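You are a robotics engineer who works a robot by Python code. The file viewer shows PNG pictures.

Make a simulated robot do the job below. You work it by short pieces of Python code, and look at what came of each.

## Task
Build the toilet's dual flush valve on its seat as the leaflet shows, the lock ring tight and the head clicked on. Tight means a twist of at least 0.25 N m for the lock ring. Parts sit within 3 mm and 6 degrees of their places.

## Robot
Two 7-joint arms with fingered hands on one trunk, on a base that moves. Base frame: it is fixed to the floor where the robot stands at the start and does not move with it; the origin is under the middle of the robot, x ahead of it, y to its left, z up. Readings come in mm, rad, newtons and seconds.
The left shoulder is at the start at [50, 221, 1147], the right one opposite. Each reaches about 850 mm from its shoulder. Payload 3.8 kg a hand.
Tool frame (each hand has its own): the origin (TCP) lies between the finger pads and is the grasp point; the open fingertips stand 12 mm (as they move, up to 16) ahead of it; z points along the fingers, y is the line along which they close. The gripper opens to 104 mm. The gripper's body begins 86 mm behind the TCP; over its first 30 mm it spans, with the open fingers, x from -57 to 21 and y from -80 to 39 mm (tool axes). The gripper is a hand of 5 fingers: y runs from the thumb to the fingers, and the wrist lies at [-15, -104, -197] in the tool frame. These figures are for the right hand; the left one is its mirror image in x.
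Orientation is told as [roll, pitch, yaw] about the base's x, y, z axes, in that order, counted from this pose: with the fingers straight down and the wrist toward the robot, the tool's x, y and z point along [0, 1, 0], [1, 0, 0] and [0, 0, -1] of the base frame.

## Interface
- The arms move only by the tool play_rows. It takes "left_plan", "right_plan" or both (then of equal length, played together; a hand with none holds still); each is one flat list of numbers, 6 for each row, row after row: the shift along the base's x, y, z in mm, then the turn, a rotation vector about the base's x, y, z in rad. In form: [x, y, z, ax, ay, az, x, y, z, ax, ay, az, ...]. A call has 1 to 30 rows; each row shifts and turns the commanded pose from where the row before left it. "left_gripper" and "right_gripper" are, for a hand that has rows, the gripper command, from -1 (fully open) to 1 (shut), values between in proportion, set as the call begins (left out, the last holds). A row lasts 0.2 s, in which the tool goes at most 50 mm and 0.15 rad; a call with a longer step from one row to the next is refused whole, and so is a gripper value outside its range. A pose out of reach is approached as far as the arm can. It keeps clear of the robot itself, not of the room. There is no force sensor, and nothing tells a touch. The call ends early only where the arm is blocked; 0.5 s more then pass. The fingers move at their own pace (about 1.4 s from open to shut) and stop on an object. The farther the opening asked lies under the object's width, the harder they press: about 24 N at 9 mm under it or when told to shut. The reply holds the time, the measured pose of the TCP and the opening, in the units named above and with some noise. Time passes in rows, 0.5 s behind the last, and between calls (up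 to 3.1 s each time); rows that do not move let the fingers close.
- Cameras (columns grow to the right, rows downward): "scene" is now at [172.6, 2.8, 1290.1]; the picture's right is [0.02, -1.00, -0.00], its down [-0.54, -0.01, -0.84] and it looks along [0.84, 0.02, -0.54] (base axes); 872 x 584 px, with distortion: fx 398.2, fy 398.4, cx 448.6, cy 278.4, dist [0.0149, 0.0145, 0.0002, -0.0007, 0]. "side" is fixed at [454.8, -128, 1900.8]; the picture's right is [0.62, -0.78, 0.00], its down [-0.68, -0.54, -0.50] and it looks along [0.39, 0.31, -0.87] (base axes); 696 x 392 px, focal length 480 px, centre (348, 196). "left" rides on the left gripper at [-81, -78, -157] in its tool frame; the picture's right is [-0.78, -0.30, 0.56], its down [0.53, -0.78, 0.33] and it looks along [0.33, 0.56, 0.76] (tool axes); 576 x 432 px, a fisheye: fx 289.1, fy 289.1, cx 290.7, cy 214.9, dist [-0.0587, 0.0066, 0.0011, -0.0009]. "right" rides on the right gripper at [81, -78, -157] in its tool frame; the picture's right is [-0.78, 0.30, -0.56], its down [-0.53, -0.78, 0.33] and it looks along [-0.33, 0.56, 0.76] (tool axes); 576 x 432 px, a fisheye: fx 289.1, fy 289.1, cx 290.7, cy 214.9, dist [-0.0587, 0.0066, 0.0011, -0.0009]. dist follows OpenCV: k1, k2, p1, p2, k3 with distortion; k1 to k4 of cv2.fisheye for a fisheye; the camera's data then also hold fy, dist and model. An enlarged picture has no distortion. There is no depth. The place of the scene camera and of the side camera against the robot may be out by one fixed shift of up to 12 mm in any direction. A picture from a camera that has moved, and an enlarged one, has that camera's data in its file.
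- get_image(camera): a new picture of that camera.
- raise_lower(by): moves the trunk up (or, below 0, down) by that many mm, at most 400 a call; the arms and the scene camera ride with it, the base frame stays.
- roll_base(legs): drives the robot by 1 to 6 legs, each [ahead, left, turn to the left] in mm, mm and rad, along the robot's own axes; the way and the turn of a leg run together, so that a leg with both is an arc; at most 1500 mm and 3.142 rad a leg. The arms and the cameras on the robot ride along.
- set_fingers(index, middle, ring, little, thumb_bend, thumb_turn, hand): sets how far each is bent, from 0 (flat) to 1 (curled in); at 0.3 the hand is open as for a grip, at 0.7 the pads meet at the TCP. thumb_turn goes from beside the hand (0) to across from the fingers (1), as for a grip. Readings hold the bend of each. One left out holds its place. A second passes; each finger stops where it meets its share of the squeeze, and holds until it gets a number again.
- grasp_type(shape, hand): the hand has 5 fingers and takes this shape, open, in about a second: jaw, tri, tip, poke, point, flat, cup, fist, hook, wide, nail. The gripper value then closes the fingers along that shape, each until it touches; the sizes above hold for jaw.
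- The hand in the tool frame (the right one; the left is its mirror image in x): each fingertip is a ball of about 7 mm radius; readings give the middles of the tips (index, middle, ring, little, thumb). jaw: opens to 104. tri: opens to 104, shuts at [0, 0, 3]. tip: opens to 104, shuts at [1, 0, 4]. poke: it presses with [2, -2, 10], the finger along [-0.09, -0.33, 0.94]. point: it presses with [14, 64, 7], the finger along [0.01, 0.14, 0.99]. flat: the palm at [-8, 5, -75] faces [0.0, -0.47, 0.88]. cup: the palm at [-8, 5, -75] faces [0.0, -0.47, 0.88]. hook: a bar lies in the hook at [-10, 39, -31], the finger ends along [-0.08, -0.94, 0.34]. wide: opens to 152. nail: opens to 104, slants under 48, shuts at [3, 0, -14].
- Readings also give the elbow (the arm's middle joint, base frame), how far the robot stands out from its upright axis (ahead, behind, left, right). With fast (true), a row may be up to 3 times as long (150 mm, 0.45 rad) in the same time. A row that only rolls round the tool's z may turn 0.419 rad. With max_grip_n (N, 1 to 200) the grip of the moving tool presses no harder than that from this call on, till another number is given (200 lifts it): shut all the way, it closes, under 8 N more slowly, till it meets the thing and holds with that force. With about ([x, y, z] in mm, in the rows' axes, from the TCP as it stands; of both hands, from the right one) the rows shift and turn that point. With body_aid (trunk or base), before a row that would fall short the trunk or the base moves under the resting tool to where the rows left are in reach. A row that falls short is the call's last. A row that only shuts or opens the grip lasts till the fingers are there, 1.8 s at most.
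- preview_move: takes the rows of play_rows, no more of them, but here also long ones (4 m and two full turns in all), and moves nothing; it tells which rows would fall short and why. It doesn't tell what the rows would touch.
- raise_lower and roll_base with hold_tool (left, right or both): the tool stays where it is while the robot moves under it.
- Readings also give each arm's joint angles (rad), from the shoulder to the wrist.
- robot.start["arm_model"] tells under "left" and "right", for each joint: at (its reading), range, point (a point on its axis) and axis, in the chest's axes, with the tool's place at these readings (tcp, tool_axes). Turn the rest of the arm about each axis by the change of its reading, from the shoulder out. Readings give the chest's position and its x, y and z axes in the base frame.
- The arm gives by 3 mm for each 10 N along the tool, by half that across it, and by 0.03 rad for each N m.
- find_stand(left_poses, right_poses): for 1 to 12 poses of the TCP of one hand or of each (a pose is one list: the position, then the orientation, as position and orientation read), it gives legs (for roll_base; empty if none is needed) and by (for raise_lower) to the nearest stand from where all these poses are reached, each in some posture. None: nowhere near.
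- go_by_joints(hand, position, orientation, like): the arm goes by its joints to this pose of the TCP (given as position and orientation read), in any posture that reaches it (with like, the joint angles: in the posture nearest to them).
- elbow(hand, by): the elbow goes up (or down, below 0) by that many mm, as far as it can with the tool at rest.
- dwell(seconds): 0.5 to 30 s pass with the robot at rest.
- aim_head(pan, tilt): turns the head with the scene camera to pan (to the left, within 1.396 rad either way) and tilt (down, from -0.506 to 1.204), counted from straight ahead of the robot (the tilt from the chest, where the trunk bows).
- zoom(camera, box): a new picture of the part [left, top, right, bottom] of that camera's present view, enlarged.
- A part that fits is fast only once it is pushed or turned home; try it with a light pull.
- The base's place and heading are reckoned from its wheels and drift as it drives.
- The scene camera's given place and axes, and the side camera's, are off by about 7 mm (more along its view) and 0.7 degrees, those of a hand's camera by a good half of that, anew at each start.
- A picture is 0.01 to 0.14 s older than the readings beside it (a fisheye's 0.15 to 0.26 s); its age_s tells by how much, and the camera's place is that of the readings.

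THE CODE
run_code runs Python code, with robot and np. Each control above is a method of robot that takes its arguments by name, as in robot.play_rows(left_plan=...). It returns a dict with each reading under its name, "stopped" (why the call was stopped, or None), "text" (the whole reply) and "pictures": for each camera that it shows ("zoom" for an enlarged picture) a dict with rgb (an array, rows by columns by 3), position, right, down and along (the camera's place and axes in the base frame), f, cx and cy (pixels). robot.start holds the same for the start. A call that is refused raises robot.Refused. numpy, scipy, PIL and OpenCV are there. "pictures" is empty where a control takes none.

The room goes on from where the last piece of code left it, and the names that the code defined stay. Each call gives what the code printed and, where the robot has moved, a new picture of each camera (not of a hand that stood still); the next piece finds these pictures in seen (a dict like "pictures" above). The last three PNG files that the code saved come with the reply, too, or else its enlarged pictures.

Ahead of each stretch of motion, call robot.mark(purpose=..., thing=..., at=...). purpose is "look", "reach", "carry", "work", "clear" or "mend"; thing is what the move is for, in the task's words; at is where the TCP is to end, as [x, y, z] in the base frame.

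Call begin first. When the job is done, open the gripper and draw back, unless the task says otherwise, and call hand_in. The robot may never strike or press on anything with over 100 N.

Request:
begin()

```text
The code runs in /workdir/runs/start0.
clock: 0.0
left_position: [527.5, 276.0, 1094.0]
left_orientation: [0.0, -0.001, 0.0]
left_opening: 103.6
left_shape: jaw
left_bend: [0.3, 0.3, 0.3, 0.3, 0.3, 0.97]
left_fingertips: [[-5.3, 58.3, 2.7], [11.1, 58.6, 3.7], [28.4, 59.2, -0.2], [43.6, 57.1, -19.1], [0.2, -58.5, 2.2]]
left_joint angles: [1.213, 0.932, -0.492, 1.913, 1.03, -1.77, 0.578]
left_elbow: [223.7, 447.1, 1078.7]
right_position: [432.0, -162.9, 1036.3]
right_orientation: [0.001, 0.002, 0.0]
right_opening: 103.7
right_shape: jaw
right_bend: [0.3, 0.3, 0.3, 0.3, 0.3, 0.97]
right_fingertips: [[6.2, 57.8, 3.1], [-11.4, 59.1, 3.8], [-28.0, 58.8, 0.0], [-42.6, 57.2, -18.9], [-0.2, -59.1, 2.5]]
right_joint angles: [1.227, 0.967, -0.749, 2.358, -2.112, 1.798, -2.068]
right_elbow: [221.9, -450.4, 1081.0]
trunk travel left (down, up): [-225.0, 231.0]
robot x, y, heading: [-0.7, 1.7, 0.001]
stands out: [604.0, 316.0, 527.0, 524.0]
chest position: [11.3, 0.8, 1153.3]
chest axes: [[0.99, 0.0, -0.1411], [0.0, 1.0, 0.0], [0.1411, 0.0, 0.99]]
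head pan, tilt: [0.024, 0.435]
at 0 s; pictures: scene, right, left, side
```

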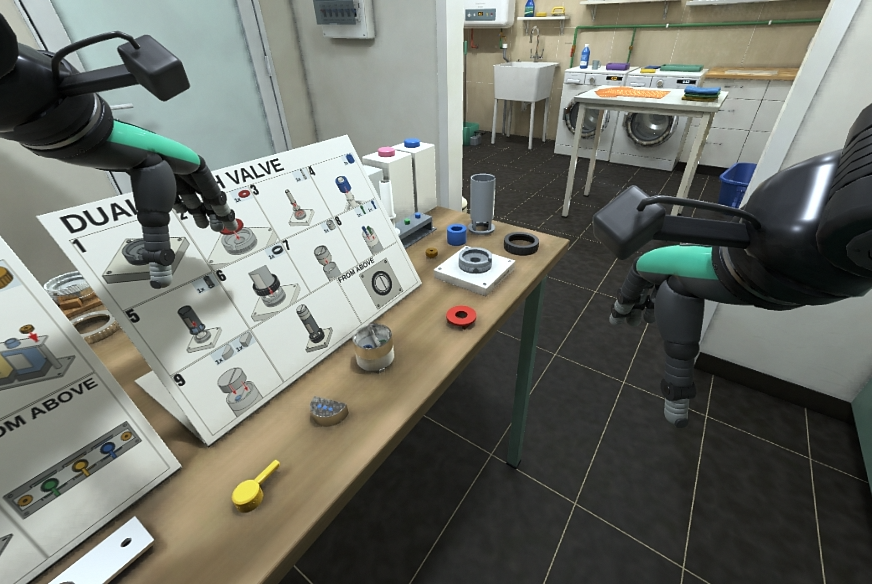

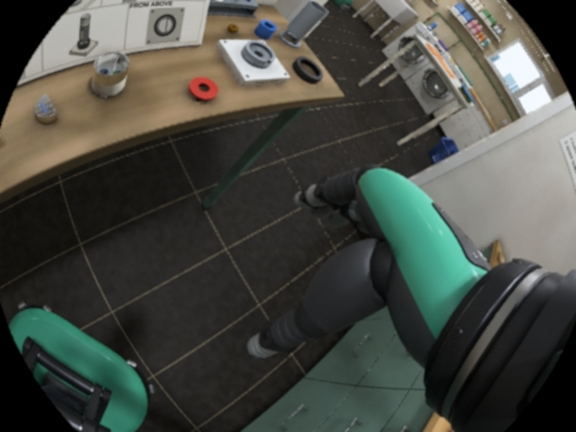

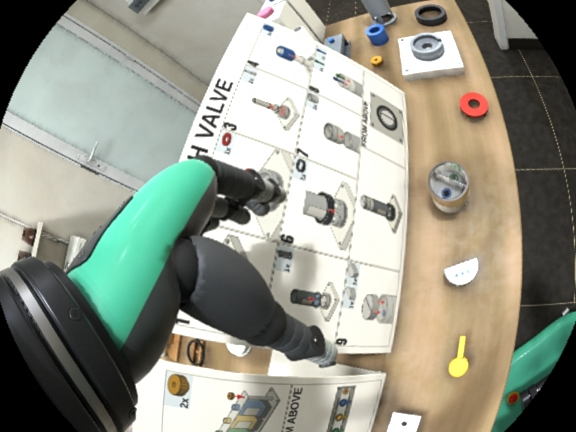

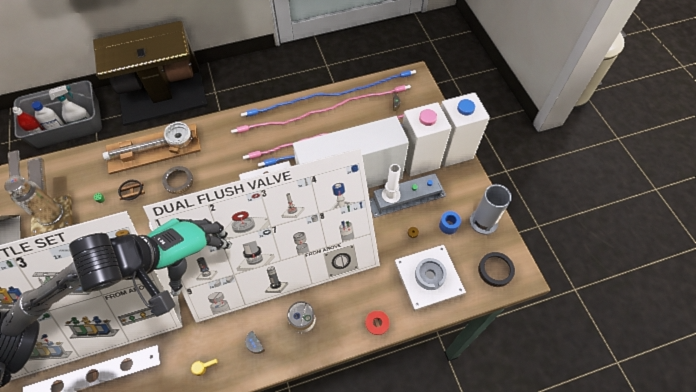

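```python
from PIL import Image
import cv2, os, json
print(robot.start.keys())
print(robot.start['arm_model'])
for k,v in robot.start['pictures'].items():
    print(k,{a:b for a,b in v.items() if a!='rgb'})
def save(p,name):
    Image.fromarray(np.asarray(p['rgb']).astype(np.uint8)).save(name)
z1=robot.zoom(camera='scene',box=[30,120,430,450]);save(z1['pictures']['zoom'],'a.png')
z2=robot.zoom(camera='side',box=[140,140,390,330]);save(z2['pictures']['zoom'],'b.png')
z3=robot.zoom(camera='side',box=[350,150,550,350]);save(z3['pictures']['zoom'],'c.png')
print(z1['text'])
print({a:b for a,b in z1['pictures']['zoom'].items() if a!='rgb'})
```

```text
dict_keys(['stopped', 'text', 'clock', 'left_position', 'left_orientation', 'left_opening', 'left_shape', 'left_bend', 'left_fingertips', 'left_joint angles', 'left_elbow', 'right_position', 'right_orientation', 'right_opening', 'right_shape', 'right_bend', 'right_fingertips', 'right_joint angles', 'right_elbow', 'trunk travel left (down, up)', 'robot x, y, heading', 'stands out', 'chest position', 'chest axes', 'head pan, tilt', 'pictures', 'arm_model'])
{'left': {'at': [1.21231, 0.93253, -0.49183, 1.91271, 1.02922, -1.77011, 0.57718], 'range': [[-1.15192, 2.96706], [-0.40143, 2.56563], [-2.56563, 2.56563], [0.03491, 2.51327], [-2.86234, 2.86234], [-2.00713, 2.00713], [-3.00197, 3.00197]], 'point': [[39.7, 152.1, 0.2], [39.7, 221.1, 0.2], [88.6, 291.4, -18.1], [222.3, 447.3, -40.3], [290.5, 410.8, 36.6], [388.3, 291.6, 197.7], [427.3, 291.6, 158.9]], 'axis': [[0.0, -1.0, 0.0], [0.3506, 0.0, 0.9365], [-0.558, -0.8031, 0.2089], [0.4974, -0.5252, -0.6905], [-0.4388, 0.5344, -0.7224], [-0.3849, -0.8382, -0.3863], [-0.709, 0.0006, 0.7052]], 'slides': [False, False, False, False, False, False, False], 'tcp': [519.7, 276.5, 17.3], 'tool_axes':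 [[0.0001, 1.0, -0.0007], [0.9899, 0.0, 0.1419], [0.1419, -0.0007, -0.9899]]}, 'right': {'at': [1.22644, 0.96709, -0.74962, 2.35811, -2.11167, 1.79821, -2.06804], 'range': [[-1.15192, 2.96706], [-0.40143, 2.56563], [-2.56563, 2.56563], [0.03491, 2.51327], [-2.86234, 2.86234], [-2.00713, 2.00713], [-3.00197, 3.00197]], 'point': [[39.7, -152.1, 0.2], [39.7, -221.1, 0.2], [86.5, -293.3, -16.6], [218.7, -450.1, -40.9], [263.7, -369.3, 16.8], [301.3, -178.4, 125.7], [340.2, -178.4, 86.9]], 'axis': [[0.0, -1.0, 0.0], [-0.3374, 0.0, -0.9414], [0.5344, -0.8233, -0.1916], [-0.3373, -0.4155, 0.8447], [0.1684, 0.8562, 0.4884], [-0.6203, 0.4771, -0.6225], [0.7084, 0.0001, -0.7058]], 'slides': [False, False, False, False, False, False, False], 'tcp': [432.5, -163.3, -54.8], 'tool_axes': [[0.0, 1.0, 0.0001], [0.99, -0.0001, 0.141], [0.141, 0.0001, -0.99]]}}
scene {'position': array([ 172.6,    2.8, 1290.1]), 'right': array([ 0.0246, -0.9997, -0.0035]), 'down': array([-0.5446, -0.0105, -0.8386]), 'along': array([ 0.8383,  0.0225, -0.5447]), 'f': 398.2, 'cx': 448.6, 'cy': 278.4, 'fy': 398.4, 'dist': array([ 0.0149,  0.0145,  0.0002, -0.0007,  0.    ]), 'model': 'radial', 'age_s': 0.081}
right {'position': array([ 353.4,  -81.5, 1194.1]), 'right': array([ 0.298 , -0.7754,  0.5568]), 'down': array([-0.777 , -0.5358, -0.3305]), 'along': array([ 0.5546, -0.3341, -0.762 ]), 'f': 289.1, 'cx': 290.7, 'cy': 214.9, 'fy': 289.1, 'dist': array([-0.0587,  0.0066,  0.0011, -0.0009]), 'model': 'fisheye', 'age_s': 0.237}
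left {'position': array([ 450.9,  195.6, 1252.5]), 'right': array([-0.2956, -0.7767, -0.5563]), 'down': array([-0.7763,  0.5346, -0.334 ]), 'along': array([ 0.5569,  0.3331, -0.7609]), 'f': 289.1, 'cx': 290.7, 'cy': 214.9, 'fy': 289.1, 'dist': array([-0.0587,  0.0066,  0.0011, -0.0009]), 'model': 'fisheye', 'age_s': 0.221}
side {'position': array([ 454.8, -128. , 1900.8]), 'right': array([ 0.6227, -0.7824,  0.    ]), 'down': array([-0.679 , -0.5404, -0.4969]), 'along': array([ 0.3888,  0.3094, -0.8678]), 'f': 479.5, 'cx': 348.0, 'cy': 196.0, 'age_s': 0.086}
1.77 times; it has an f, cx and cy of its own
{'position': array([ 172.6,    2.8, 1290.1]), 'right': array([ 0.0246, -0.9997, -0.0035]), 'down': array([-0.5446, -0.0105, -0.8386]), 'along': array([ 0.8383,  0.0225, -0.5447]), 'f': 706.6, 'cx': 806.3, 'cy': 280.1, 'age_s': 0.081}
at 0 s; pictures: a.png, b.png, c.png
```

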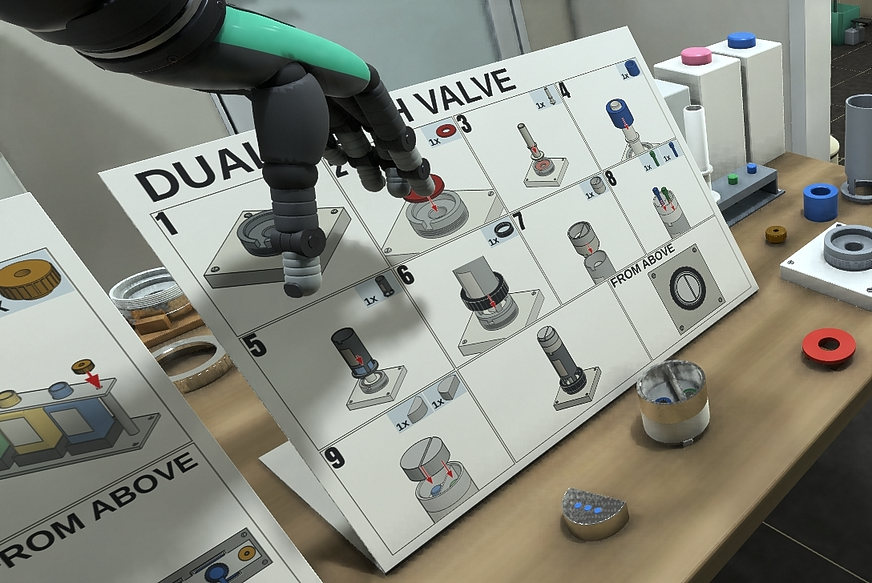

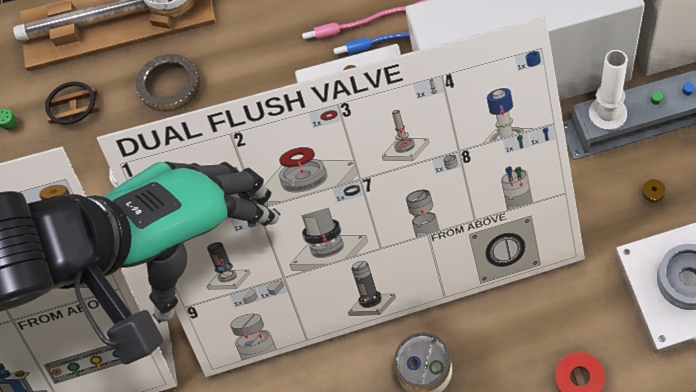

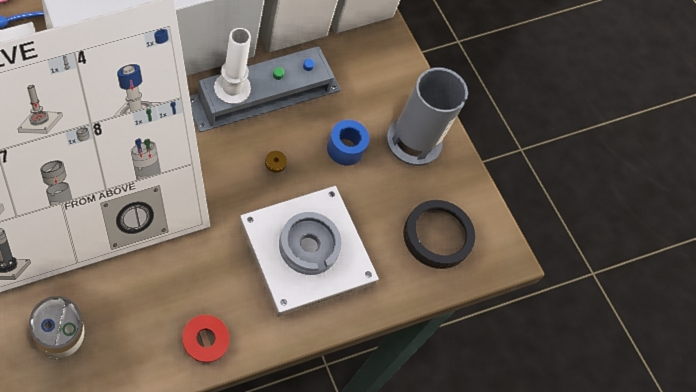

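```python
def Z(cam,box,name=None):
    p=robot.zoom(camera=cam,box=box)['pictures']['zoom']
    if name: save(p,name)
    return p
Z('scene',[65,200,215,310],'a.png')
Z('scene',[185,170,325,270],'b.png')
Z('scene',[265,145,405,270],'c.png')
```

```text
at 0 s; pictures: a.png, b.png, c.png
```

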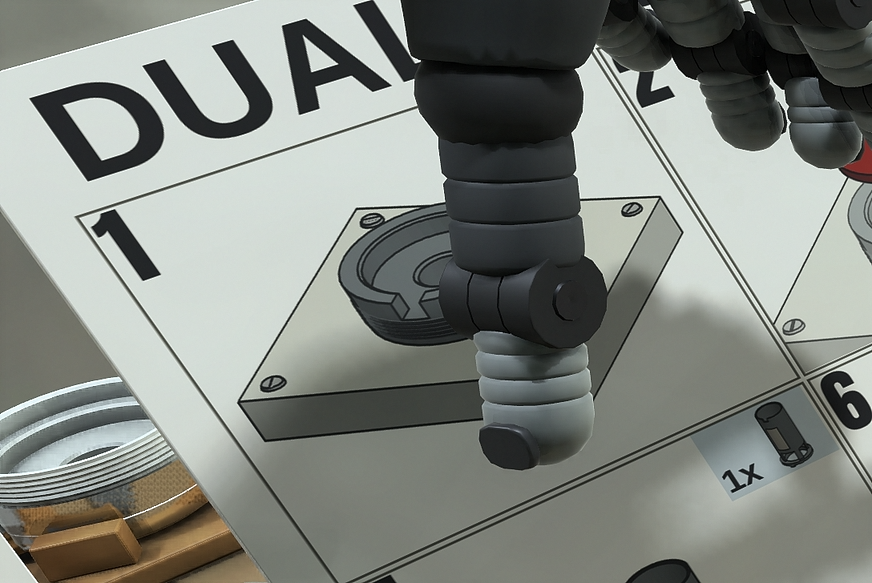

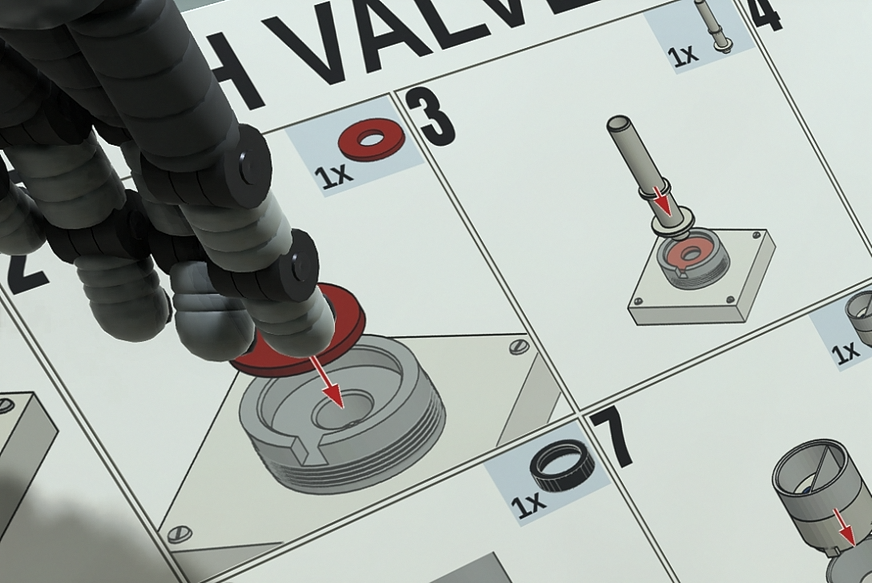

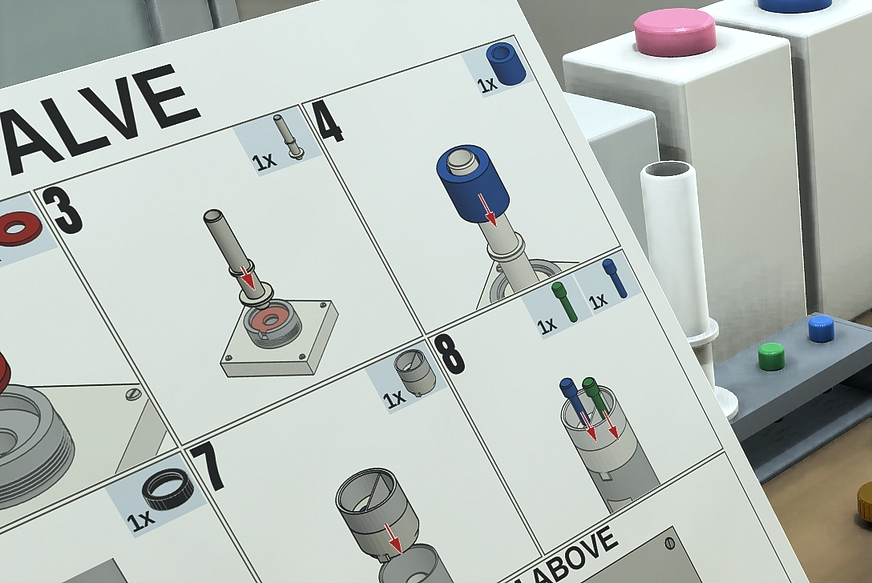

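```python
Z('scene',[130,265,270,365],'a.png')
Z('scene',[220,230,360,330],'b.png')
Z('scene',[160,325,300,435],'c.png')
```

```text
at 0 s; pictures: a.png, b.png, c.png
```

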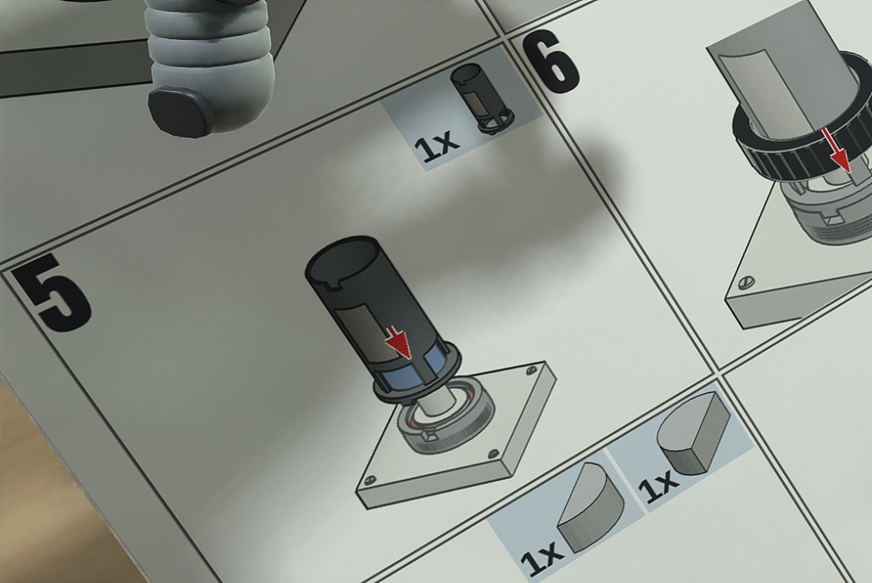

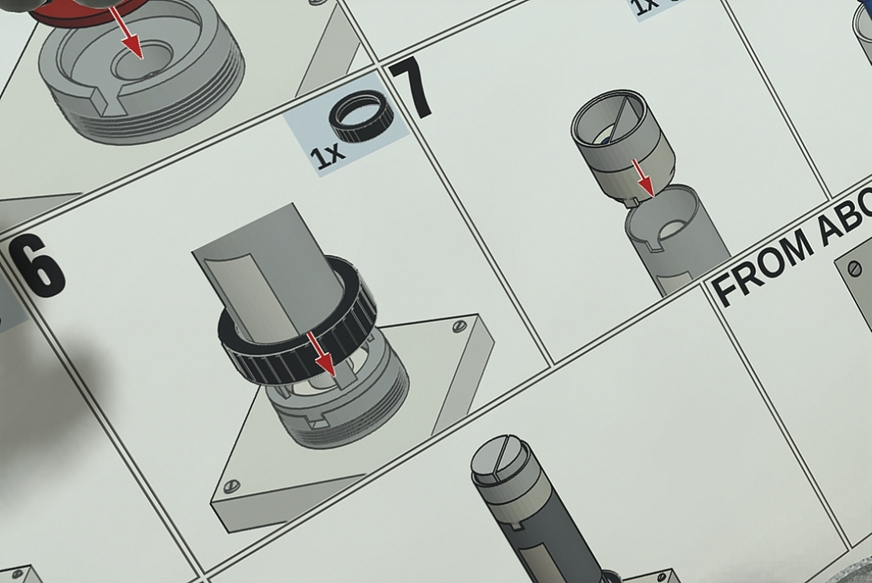

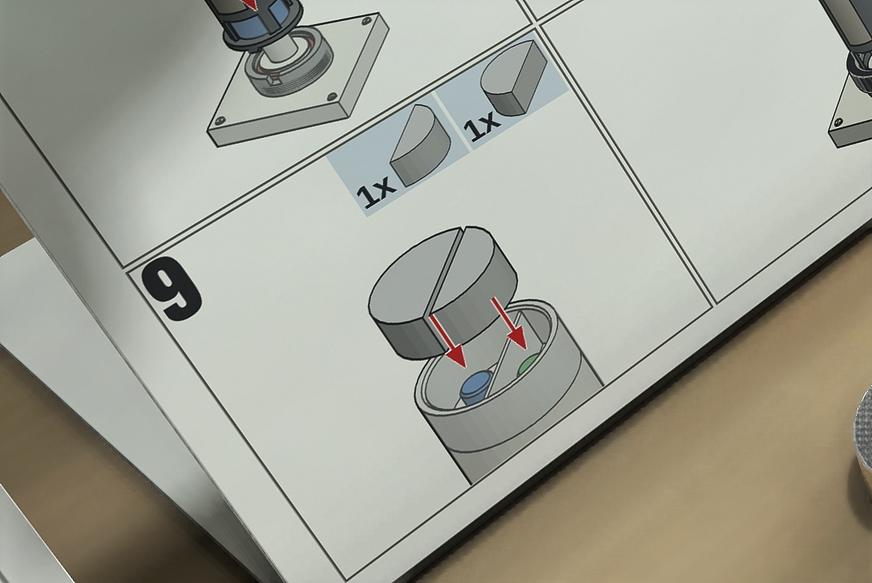

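```python
Z('scene',[280,250,430,360],'a.png')
Z('left',[250,10,420,160],'b.png')
Z('left',[260,150,420,340],'c.png')
```

```text
at 0 s; pictures: a.png, b.png, c.png
```

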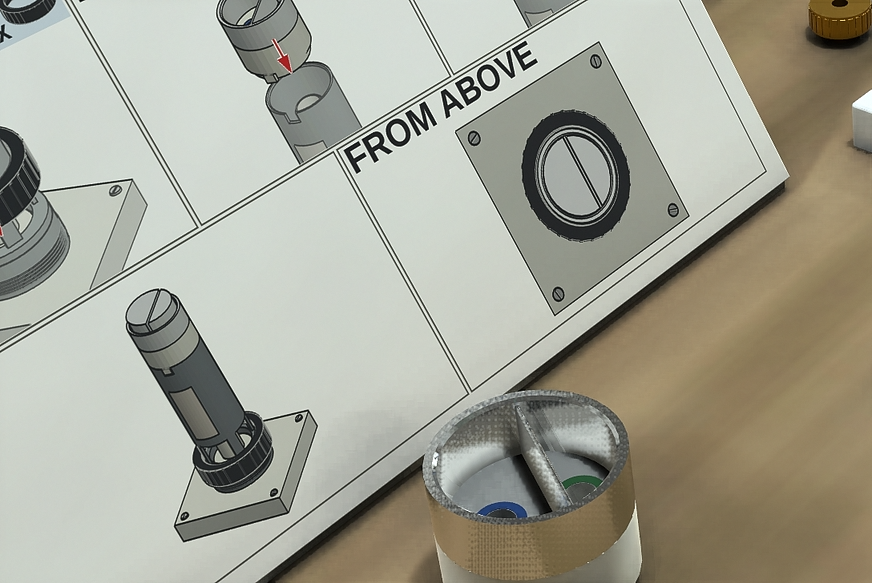

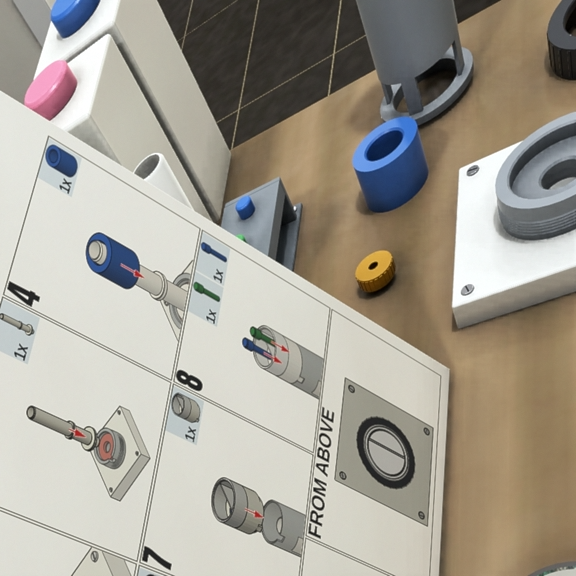

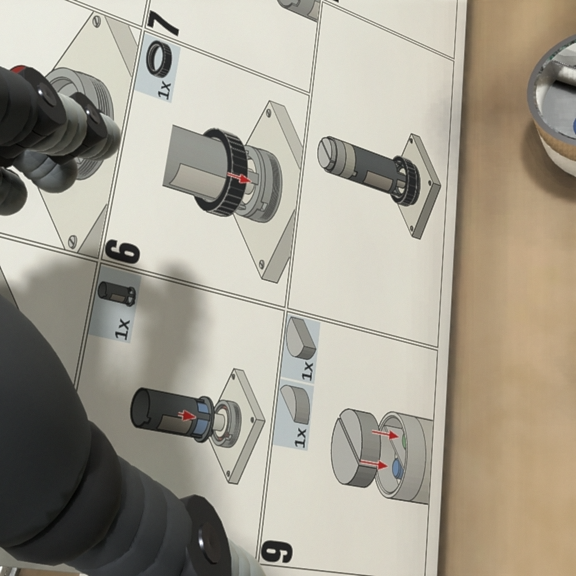

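```python
Z('scene',[400,165,550,300],'a.png')
Z('scene',[290,300,440,440],'b.png')
Z('side',[200,270,400,392],'c.png')
```

```text
at 0 s; pictures: a.png, b.png, c.png
```

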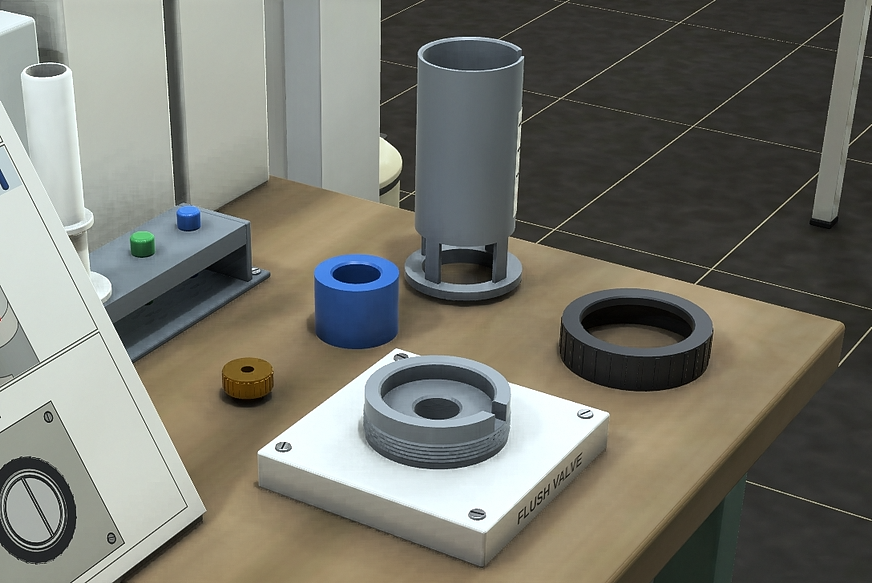

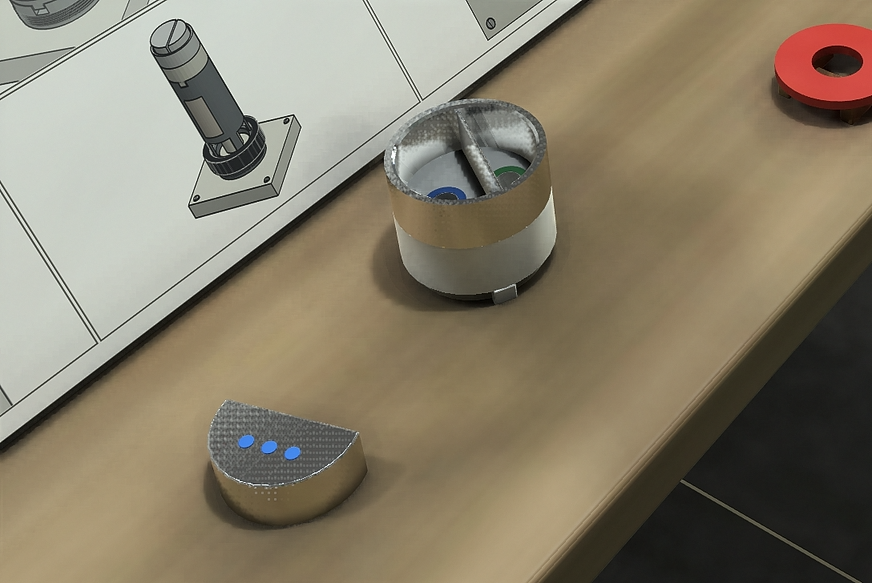

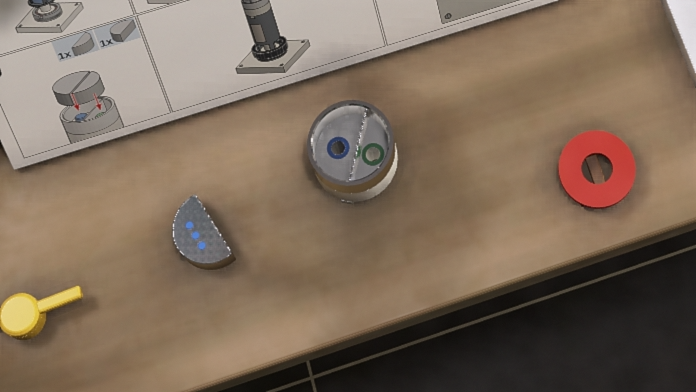

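```python
Z('side',[0,100,250,280],'a.png')
Z('side',[220,40,500,200],'b.png')
Z('side',[0,230,250,392],'c.png')
```

```text
at 0 s; pictures: a.png, b.png, c.png
```

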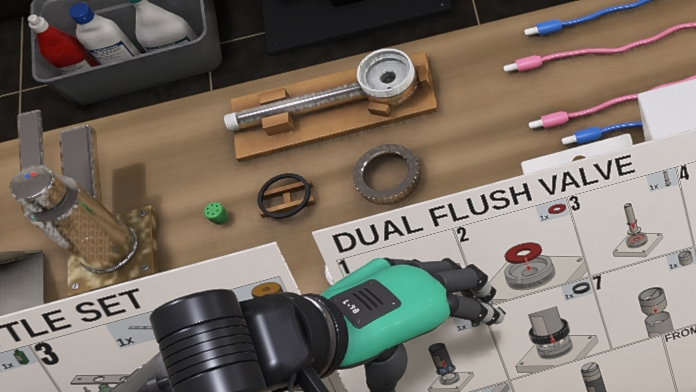

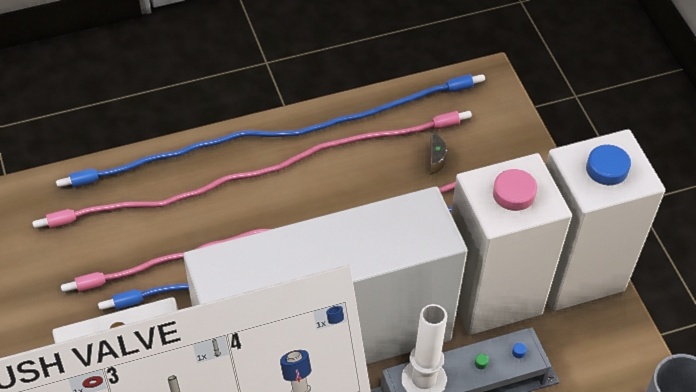

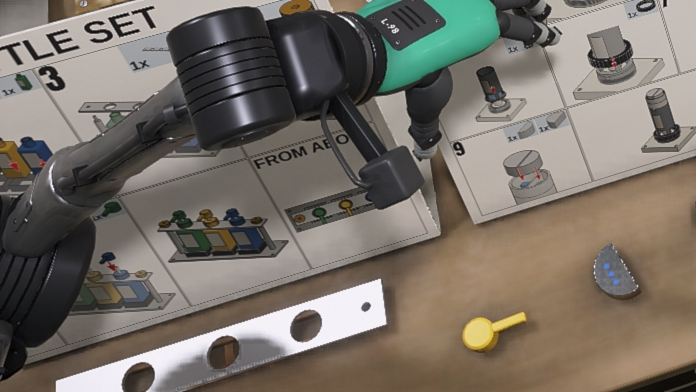

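```python
Z('side',[365,80,430,125],'a.png')
Z('side',[385,235,480,315],'b.png')
Z('side',[365,155,520,245],'c.png')
```

```text
at 0 s; pictures: a.png, b.png, c.png
```

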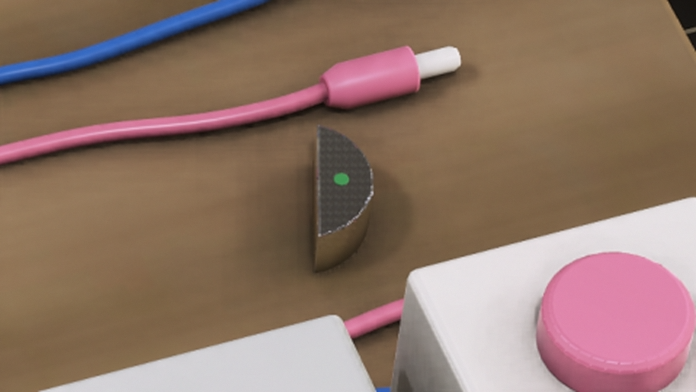

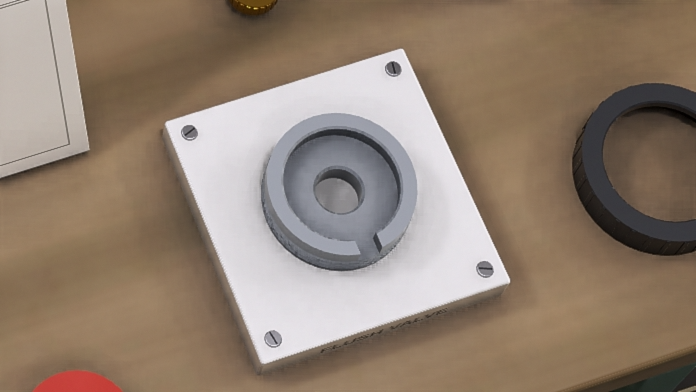

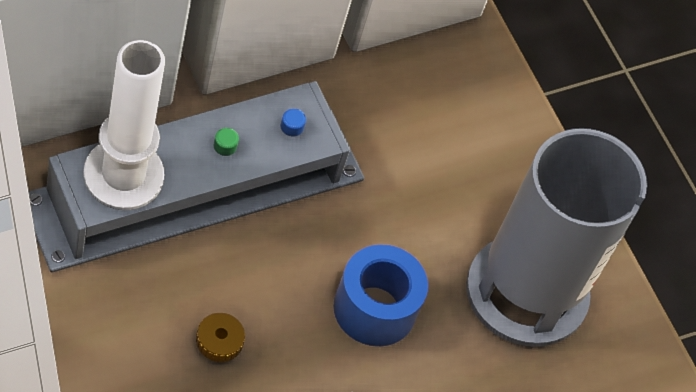

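```python
from scipy.spatial.transform import Rotation as Rot
from scipy.optimize import least_squares
def axes(p): return np.array([p['right'],p['down'],p['along']],float)
def ray(p,u,v):
    m=p.get('model'); fy=p.get('fy',p['f'])
    K=np.array([[p['f'],0,p['cx']],[0,fy,p['cy']],[0,0,1.]])
    if m=='fisheye':
        x,y=cv2.fisheye.undistortPoints(np.array([[[u,v]]],float),K,np.array(p['dist'],float))[0,0]
    elif m=='radial':
        x,y=cv2.undistortPoints(np.array([[[u,v]]],float),K,np.array(p['dist'],float))[0,0]
    else: x,y=(u-p['cx'])/p['f'],(v-p['cy'])/fy
    d=axes(p).T@np.array([x,y,1.]); return np.array(p['position'],float),d/np.linalg.norm(d)
def proj(p,X):
    X=np.atleast_2d(np.array(X,float)); c=(X-np.array(p['position']))@axes(p).T
    m=p.get('model'); fy=p.get('fy',p['f'])
    K=np.array([[p['f'],0,p['cx']],[0,fy,p['cy']],[0,0,1.]])
    if m=='fisheye':
        r=np.hypot(c[:,0],c[:,1]); th=np.arctan2(r,c[:,2]); k=p['dist']
        td=th*(1+k[0]*th**2+k[1]*th**4+k[2]*th**6+k[3]*th**8)
        return np.c_[p['f']*td*c[:,0]/r+p['cx'],fy*td*c[:,1]/r+p['cy']]
    if m=='radial':
        return cv2.projectPoints(c,np.zeros(3),np.zeros(3),K,np.array(p['dist'],float))[0][:,0]
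    return np.c_[p['f']*c[:,0]/c[:,2]+p['cx'],fy*c[:,1]/c[:,2]+p['cy']]
def onz(p,u,v,z):
    o,d=ray(p,u,v); return o+d*(z-o[2])/d[2]
def tri(obs):
    A=np.zeros((3,3));b=np.zeros(3);rs=[ray(*o) for o in obs]
    for o,d in rs:
        M=np.eye(3)-np.outer(d,d);A+=M;b+=M@o
    X=np.linalg.solve(A,b)
    return X,[round(float(np.linalg.norm(np.cross(X-o,d))),1) for o,d in rs]
np.set_printoptions(precision=2,suppress=True,linewidth=150)
S0={}
S0['sc']=Z('scene',[400,165,550,300])
S0['sd']=Z('side',[385,235,480,315])
S0['sd2']=Z('side',[365,155,520,245])
S0['L']=Z('left',[385,10,485,110],'a.png')
S0['R']=Z('right',[205,10,305,110],'b.png')
S0['sd3']=Z('side',[365,80,430,125])
```

```text
at 0 s; pictures: a.png, b.png
```

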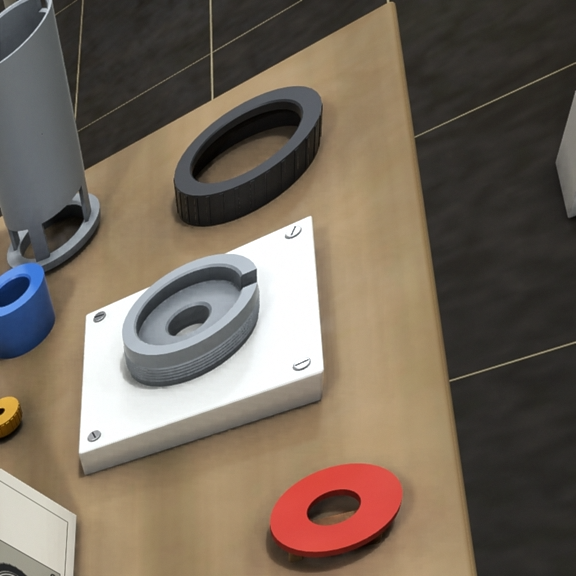

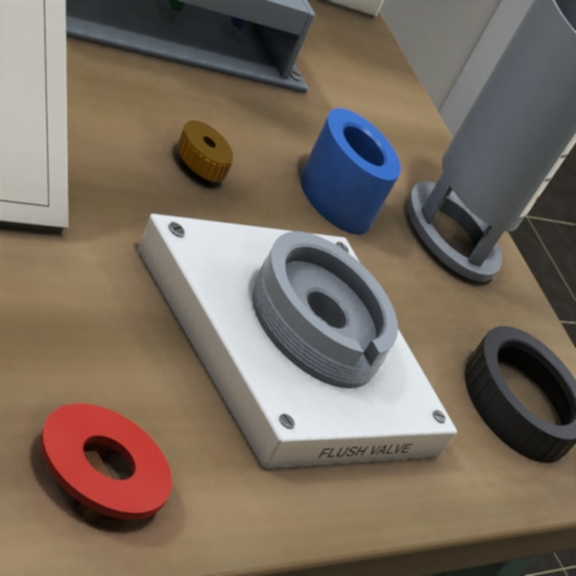

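```python
scr={'FL':[('sc',477,513),('sd',273,339),('L',301.5,364),('R',286,421)],
'FR':[('sc',585,413),('sd',485,269),('L',293,232),('R',439,416)],
'BL':[('sc',283,446),('sd',189,132),('L',94,436),('R',176.5,229.5)],
'BR':[('sc',402,356),('sd',393,68),('L',99,316),('R',342,246)]}
P={}
for k,o in scr.items():
    X,e=tri([(S0[a],u,v) for a,u,v in o]);P[k]=X;print(k,X,e)
    print('   hands only',tri([(S0[a],u,v) for a,u,v in o[2:]]), 'sc+sd',tri([(S0[a],u,v) for a,u,v in o[:2]]))
print(np.linalg.norm(P['FL']-P['FR']),np.linalg.norm(P['FL']-P['BL']),np.mean(list(P.values()),0))
d=P['FR']-P['FL']+P['BR']-P['BL'];print(np.degrees(np.arctan2(d[1],d[0])))
z=np.mean([v[2] for v in P.values()])
sd=robot.start['pictures']['side']
for n,u,v in [('table FR corner',549,291),('table BR corner',424,62),('front edge',300,368),('back edge',200,111),('gbutton',397,101),('head',301,316),('seal',377,322),('bbutton',256,343),('ring',496,269),('housing',485,221),('float',450,224),('tube',391,196)]:
    print(n,onz(sd,u,v,z-22))
```

```text
FL [789.36 -48.79 878.61] [1.5, 5.0, 6.3, 7.7]
   hands only (array([776.17, -45.89, 887.73]), [5.0, 5.0]) sc+sd (array([796.16, -48.88, 873.68]), [1.0, 1.0])
FR [ 875.99 -104.46  878.87] [2.1, 4.7, 7.2, 8.3]
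   hands only (array([859.11, -99.27, 889.51]), [5.7, 5.7]) sc+sd (array([ 883.01, -105.15,  873.43]), [1.6, 1.6])
BL [847.69  37.6  875.88] [1.1, 4.5, 6.1, 7.9]
   hands only (array([833.15,  38.46, 885.31]), [5.2, 5.2]) sc+sd (array([854.19,  38.04, 871.21]), [0.9, 0.9])
BR [933.83 -18.25 877.39] [1.5, 4.5, 6.8, 8.8]
   hands only (array([915.08, -15.02, 888.51]), [5.8, 5.8]) sc+sd (array([940.76, -18.71, 872.01]), [1.2, 1.2])
102.97915115790475 104.26893006372339 [861.71 -33.48 877.69]
-32.84203437841939
table FR corner [1012.16 -263.89  855.69]
table BR corner [1425.8   354.33  855.69]
front edge [537.63  65.7  855.69]
back edge [879.65 738.81 855.69]
gbutton [1252.14  329.13  855.69]
head [621.06 136.24 855.69]
seal [714.45  -2.3  855.69]
bbutton [517.46 173.04 855.69]
ring [ 983.9  -143.91  855.69]
housing [1076.12  -60.55  855.69]
float [1016.05    1.83  855.69]
tube [990.29 160.12 855.69]
at 0 s; pictures: none, as the robot has not moved
```

```python
sc=robot.start['pictures']['scene']
a=np.radians(-33);U=np.array([np.cos(a),np.sin(a),0]);V=np.array([-np.sin(a),np.cos(a),0]);O=np.array([1012,-264,0.])
def uv(X): d=np.array(X)-O; return np.array([d@U,d@V,d[2]])
for n,u,v in [('wall end',540,131),('wall end2',572,122),('wall back',432,8),('door',280,47),('leg',452,357)]:
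    X=onz(sd,u,v,0);print(n,X,uv(X))
for n,u,v in [('rwall',697,368),('rwall2',853,425),('cabinet',872,475),('leg',514,465),('far table leg',565,216),('door post',462,245)]:
    X=onz(sc,u,v,0);print(n,X,uv(X))
print('robot',uv([0,0,0]))
for n,u,v in [('gbutton',397,101),('head',301,316),('seal',377,322),('bbutton',256,343),('ring',496,269),('housing',485,221),('float',450,224),('tube',391,196),('leaf R',380,266),('leaf L',193,321),('brass',413,232)]:
    print(n,uv(onz(sd,u,v,860)))
print('leaf top R',[uv(tri([(sd,360,150),(sc,348,135)])[0])],'leaf top L',uv(tri([(sd,143,206),(sc,38,217)])[0]))
print('pink cap',uv(tri([(sd,428,116),(sc,387,150)])[0]),'blue cap',uv(tri([(sd,466,105),(sc,412,141)])[0]))
Z('right',[380,100,576,432],'a.png');Z('right',[0,280,200,432],'b.png');Z('side',[420,0,696,200],'c.png')
```

```text
wall end [2188.76   36.73    0.  ] [823.12 893.12   0.  ]
wall end2 [2339.67  -62.41    0.  ] [1003.69  892.17    0.  ]
wall back [2612.99  957.2     0.  ] [ 677.59 1896.14    0.  ]
door [1817.63 1439.44   -0.  ] [-252.11 1867.4    -0.  ]
leg [ 998.37 -204.69    0.  ] [-43.74  42.31   0.  ]
rwall [ 1459.68 -1049.52     0.  ] [ 803.28 -414.97    0.  ]
rwall2 [ 1191.08 -1467.76     0.  ] [ 805.8  -912.02    0.  ]
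cabinet [  998.61 -1367.53     0.  ] [ 589.79 -932.79    0.  ]
leg [ 983.38 -198.41    0.  ] [-59.72  39.42   0.  ]
far table leg [3069.05 -830.55    0.  ] [2033.75  645.2     0.  ]
door post [2578.13  -25.11    0.  ] [1183.36 1053.33    0.  ]
robot [-992.52 -329.77    0.  ]
gbutton [-123.37  624.86  860.  ]
head [-545.84  121.46  860.  ]
seal [-392.69   56.4   860.  ]
bbutton [-652.32   96.01  860.  ]
ring [-90.84  84.27 860.  ]
housing [-59.03 203.93 860.  ]
float [-143.04  223.44  860.  ]
tube [-250.4   341.67  860.  ]
leaf R [-341.39  175.77  860.  ]
leaf L [-771.72  185.41  860.  ]
brass [-236.11  232.    860.  ]
leaf top R [array([-343.43,  329.63, 1117.  ])] leaf top L [-767.74  338.47 1113.82]
pink cap [-140.93  428.02 1030.38] blue cap [ -43.51  430.24 1030.57]
at 0 s; pictures: a.png, b.png, c.png
```

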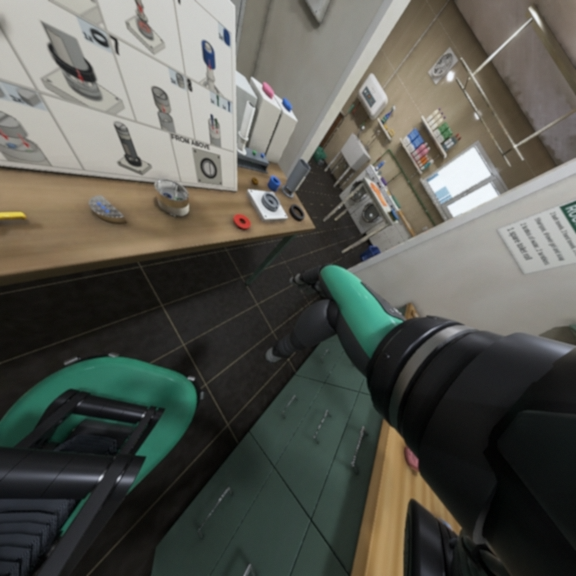

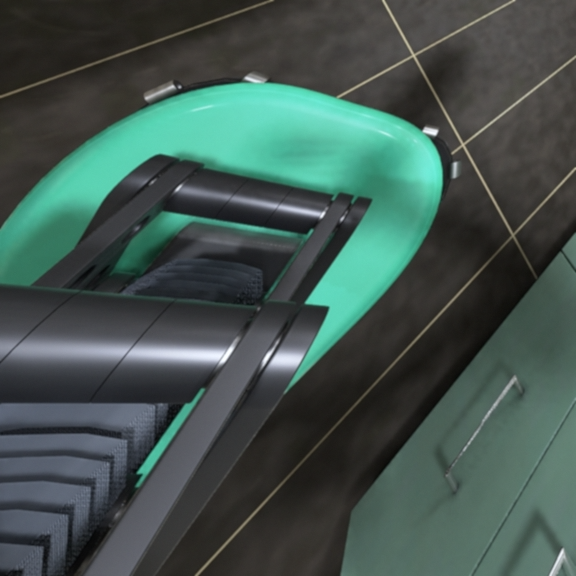

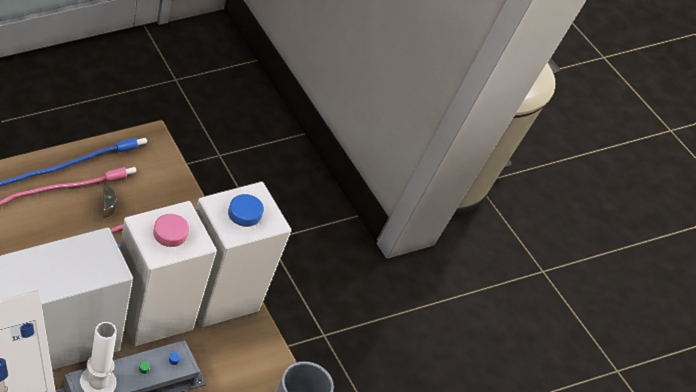

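```python
AM=robot.start['arm_model']
R0=np.array([[0,1,0],[1,0,0],[0,0,-1.]]).T
def ori2R(o): return Rot.from_euler('xyz',o).as_matrix()@R0
def R2ori(R): return Rot.from_matrix(R@R0.T).as_euler('xyz')
def rv(v): return Rot.from_rotvec(v).as_matrix()
def Rz(a): return rv([0,0,a])
def fk(h,q,full=False):
    m=AM[h];R=np.eye(3);t=np.zeros(3);pts=[];axs=[]
    for i in range(7):
        p=R@np.array(m['point'][i])+t;ax=R@np.array(m['axis'][i]);ax/=np.linalg.norm(ax)
        pts.append(p);axs.append(ax)
        Ri=rv(ax*(q[i]-m['at'][i]));R=Ri@R;t=Ri@(t-p)+p
    T=R@np.array(m['tcp'])+t;RR=R@np.array(m['tool_axes']).T
    return (T,RR,np.array(pts),np.array(axs)) if full else (T,RR)
def ik(h,T,R,q0,chest,it=80):
    cp,cR=chest;T=cR.T@(np.array(T)-cp);R=cR.T@R
    rng=np.array(AM[h]['range']);q=np.array(q0,float);mid=rng.mean(1);half=(rng[:,1]-rng[:,0])/2
    for k in range(it):
        t,r,pts,axs=fk(h,q,True)
        e=np.r_[(T-t)/300,Rot.from_matrix(R@r.T).as_rotvec()]
        J=np.r_[np.cross(axs,t-pts).T/300,axs.T]
        Ji=J.T@np.linalg.inv(J@J.T+1e-3*np.eye(6))
        g=-((q-mid)/half)**5*0.3
        dq=Ji@e+((np.eye(7)-Ji@J)@g if k<it-10 else 0)
        n=np.abs(dq).max()
        if n>0.3:dq*=0.3/n
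        q=np.clip(q+dq,rng[:,0]+.02,rng[:,1]-.02)
    t,r=fk(h,q);return q,np.linalg.norm(T-t)+300*np.linalg.norm(Rot.from_matrix(R@r.T).as_rotvec())
def chest_of(s): return np.array(s['chest position']),np.array(s['chest axes']).T
st=robot.start
c=chest_of(st)
for h in ['left','right']:
    t,r=fk(h,st[h+'_joint angles']);print(c[0]+c[1]@t,R2ori(c[1]@r))
# local frame: x ahead (=v), y left (=-u)
def loc(u,v,z,ur,vr): return np.array([v-vr,-(u-ur),z])
def Rtilt(psi,th): # right hand, yaw psi, tilted about own y by th (index side up)
    return Rz(psi)@R0@rv([0,th,0])
print(Rtilt(0,.7))
for dz in [80,150,220]:
  for ur,vr in [(-330,-350),(-380,-330),(-330,-400)]:
    ch=(c[0]+[0,0,dz],c[1]);out=[]
    for n,h,u,v,z in [('seal','left',-393,56,875),('seatL','left',-250,112,905),('tube','right',-250,330,1020),('tubeup','right',-250,330,1080),('float','right',-143,223,885),('hous','right',-59,204,975),('housup','right',-250,112,1160),('ring','right',-91,84,872),('head','left',-546,121,895),('headup','left',-250,112,1100),('rod','right',-140,330,900),('bb','left',-652,96,872)]:
        q,e=ik(h,loc(u,v,z,ur,vr),R0,st[h+'_joint angles'],ch)
        rng=np.array(AM[h]['range']);mg=np.minimum(q-rng[:,0],rng[:,1]-q)
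        out.append('%s %.0f/%.2f(j%d)'%(n,e,mg.min(),mg.argmin()+1))
    print(dz,ur,vr,' '.join(out))
```

```text
[ 528.2   276.8  1097.36] [-0. -0. -0.]
[ 431.97 -162.5  1038.49] [ 0. -0. -0.]
[[ 0.    1.    0.  ]
 [ 0.76  0.    0.64]
 [ 0.64  0.   -0.76]]
80 -330 -350 seal 0/0.29(j4) seatL 0/0.45(j6) tube 0/0.80(j3) tubeup 0/0.78(j7) float 0/0.47(j5) hous 0/0.61(j4) housup 0/0.39(j4) ring 0/0.22(j5) head 0/0.35(j4) headup 0/0.52(j6) rod 0/0.76(j7) bb 0/0.37(j4)
80 -380 -330 seal 0/0.33(j4) seatL 0/0.43(j6) tube 0/0.82(j3) tubeup 0/0.77(j7) float 0/0.47(j5) hous 0/0.57(j4) housup 0/0.27(j4) ring 0/0.24(j4) head 0/0.28(j4) headup 0/0.47(j2) rod 0/0.71(j7) bb 0/0.26(j4)
80 -330 -400 seal 0/0.44(j4) seatL 0/0.54(j6) tube 0/0.62(j7) tubeup 0/0.56(j7) float 0/0.59(j5) hous 0/0.68(j7) housup 0/0.57(j4) ring 0/0.31(j5) head 0/0.53(j4) headup 0/0.54(j6) rod 0/0.51(j7) bb 0/0.54(j4)
150 -330 -350 seal 0/0.44(j4) seatL 0/0.50(j6) tube 0/0.76(j3) tubeup 0/0.80(j3) float 0/0.34(j5) hous 0/0.56(j5) housup 0/0.32(j4) ring 0/0.03(j5) head 0/0.48(j4) headup 0/0.52(j6) rod 0/0.73(j5) bb 0/0.52(j4)
150 -380 -330 seal 0/0.48(j4) seatL 0/0.44(j2) tube 0/0.76(j5) tubeup 0/0.82(j3) float 0/0.33(j5) hous 0/0.61(j5) housup 0/0.19(j4) ring 0/0.06(j5) head 0/0.42(j4) headup 0/0.46(j2) rod 0/0.71(j5) bb 0/0.41(j4)
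150 -330 -400 seal 0/0.58(j4) seatL 0/0.55(j2) tube 0/0.61(j2) tubeup 0/0.63(j7) float 0/0.49(j5) hous 0/0.67(j5) housup 0/0.50(j4) ring 0/0.15(j5) head 0/0.66(j4) headup 0/0.55(j6) rod 0/0.42(j7) bb 0/0.69(j4)
220 -330 -350 seal 0/0.63(j4) seatL 0/0.53(j2) tube 0/0.72(j3) tubeup 0/0.75(j3) float 0/0.22(j5) hous 0/0.42(j5) housup 0/0.30(j4) ring 62/0.02(j5) head 0/0.65(j4) headup 0/0.49(j6) rod 0/0.70(j3) bb 0/0.71(j4)
220 -380 -330 seal 0/0.67(j4) seatL 0/0.39(j2) tube 0/0.67(j5) tubeup 0/0.75(j5) float 0/0.20(j5) hous 0/0.46(j5) housup 0/0.17(j4) ring 34/0.02(j5) head 0/0.60(j4) headup 0/0.47(j6) rod 0/0.69(j5) bb 0/0.61(j4)
220 -330 -400 seal 0/0.77(j4) seatL 0/0.48(j2) tube 0/0.52(j2) tubeup 0/0.60(j2) float 0/0.40(j5) hous 0/0.55(j5) housup 0/0.48(j4) ring 8/0.02(j5) head 0/0.83(j4) headup 0/0.54(j6) rod 30/0.02(j7) bb 0/0.88(j4)
at 0 s; pictures: none, as the robot has not moved
```

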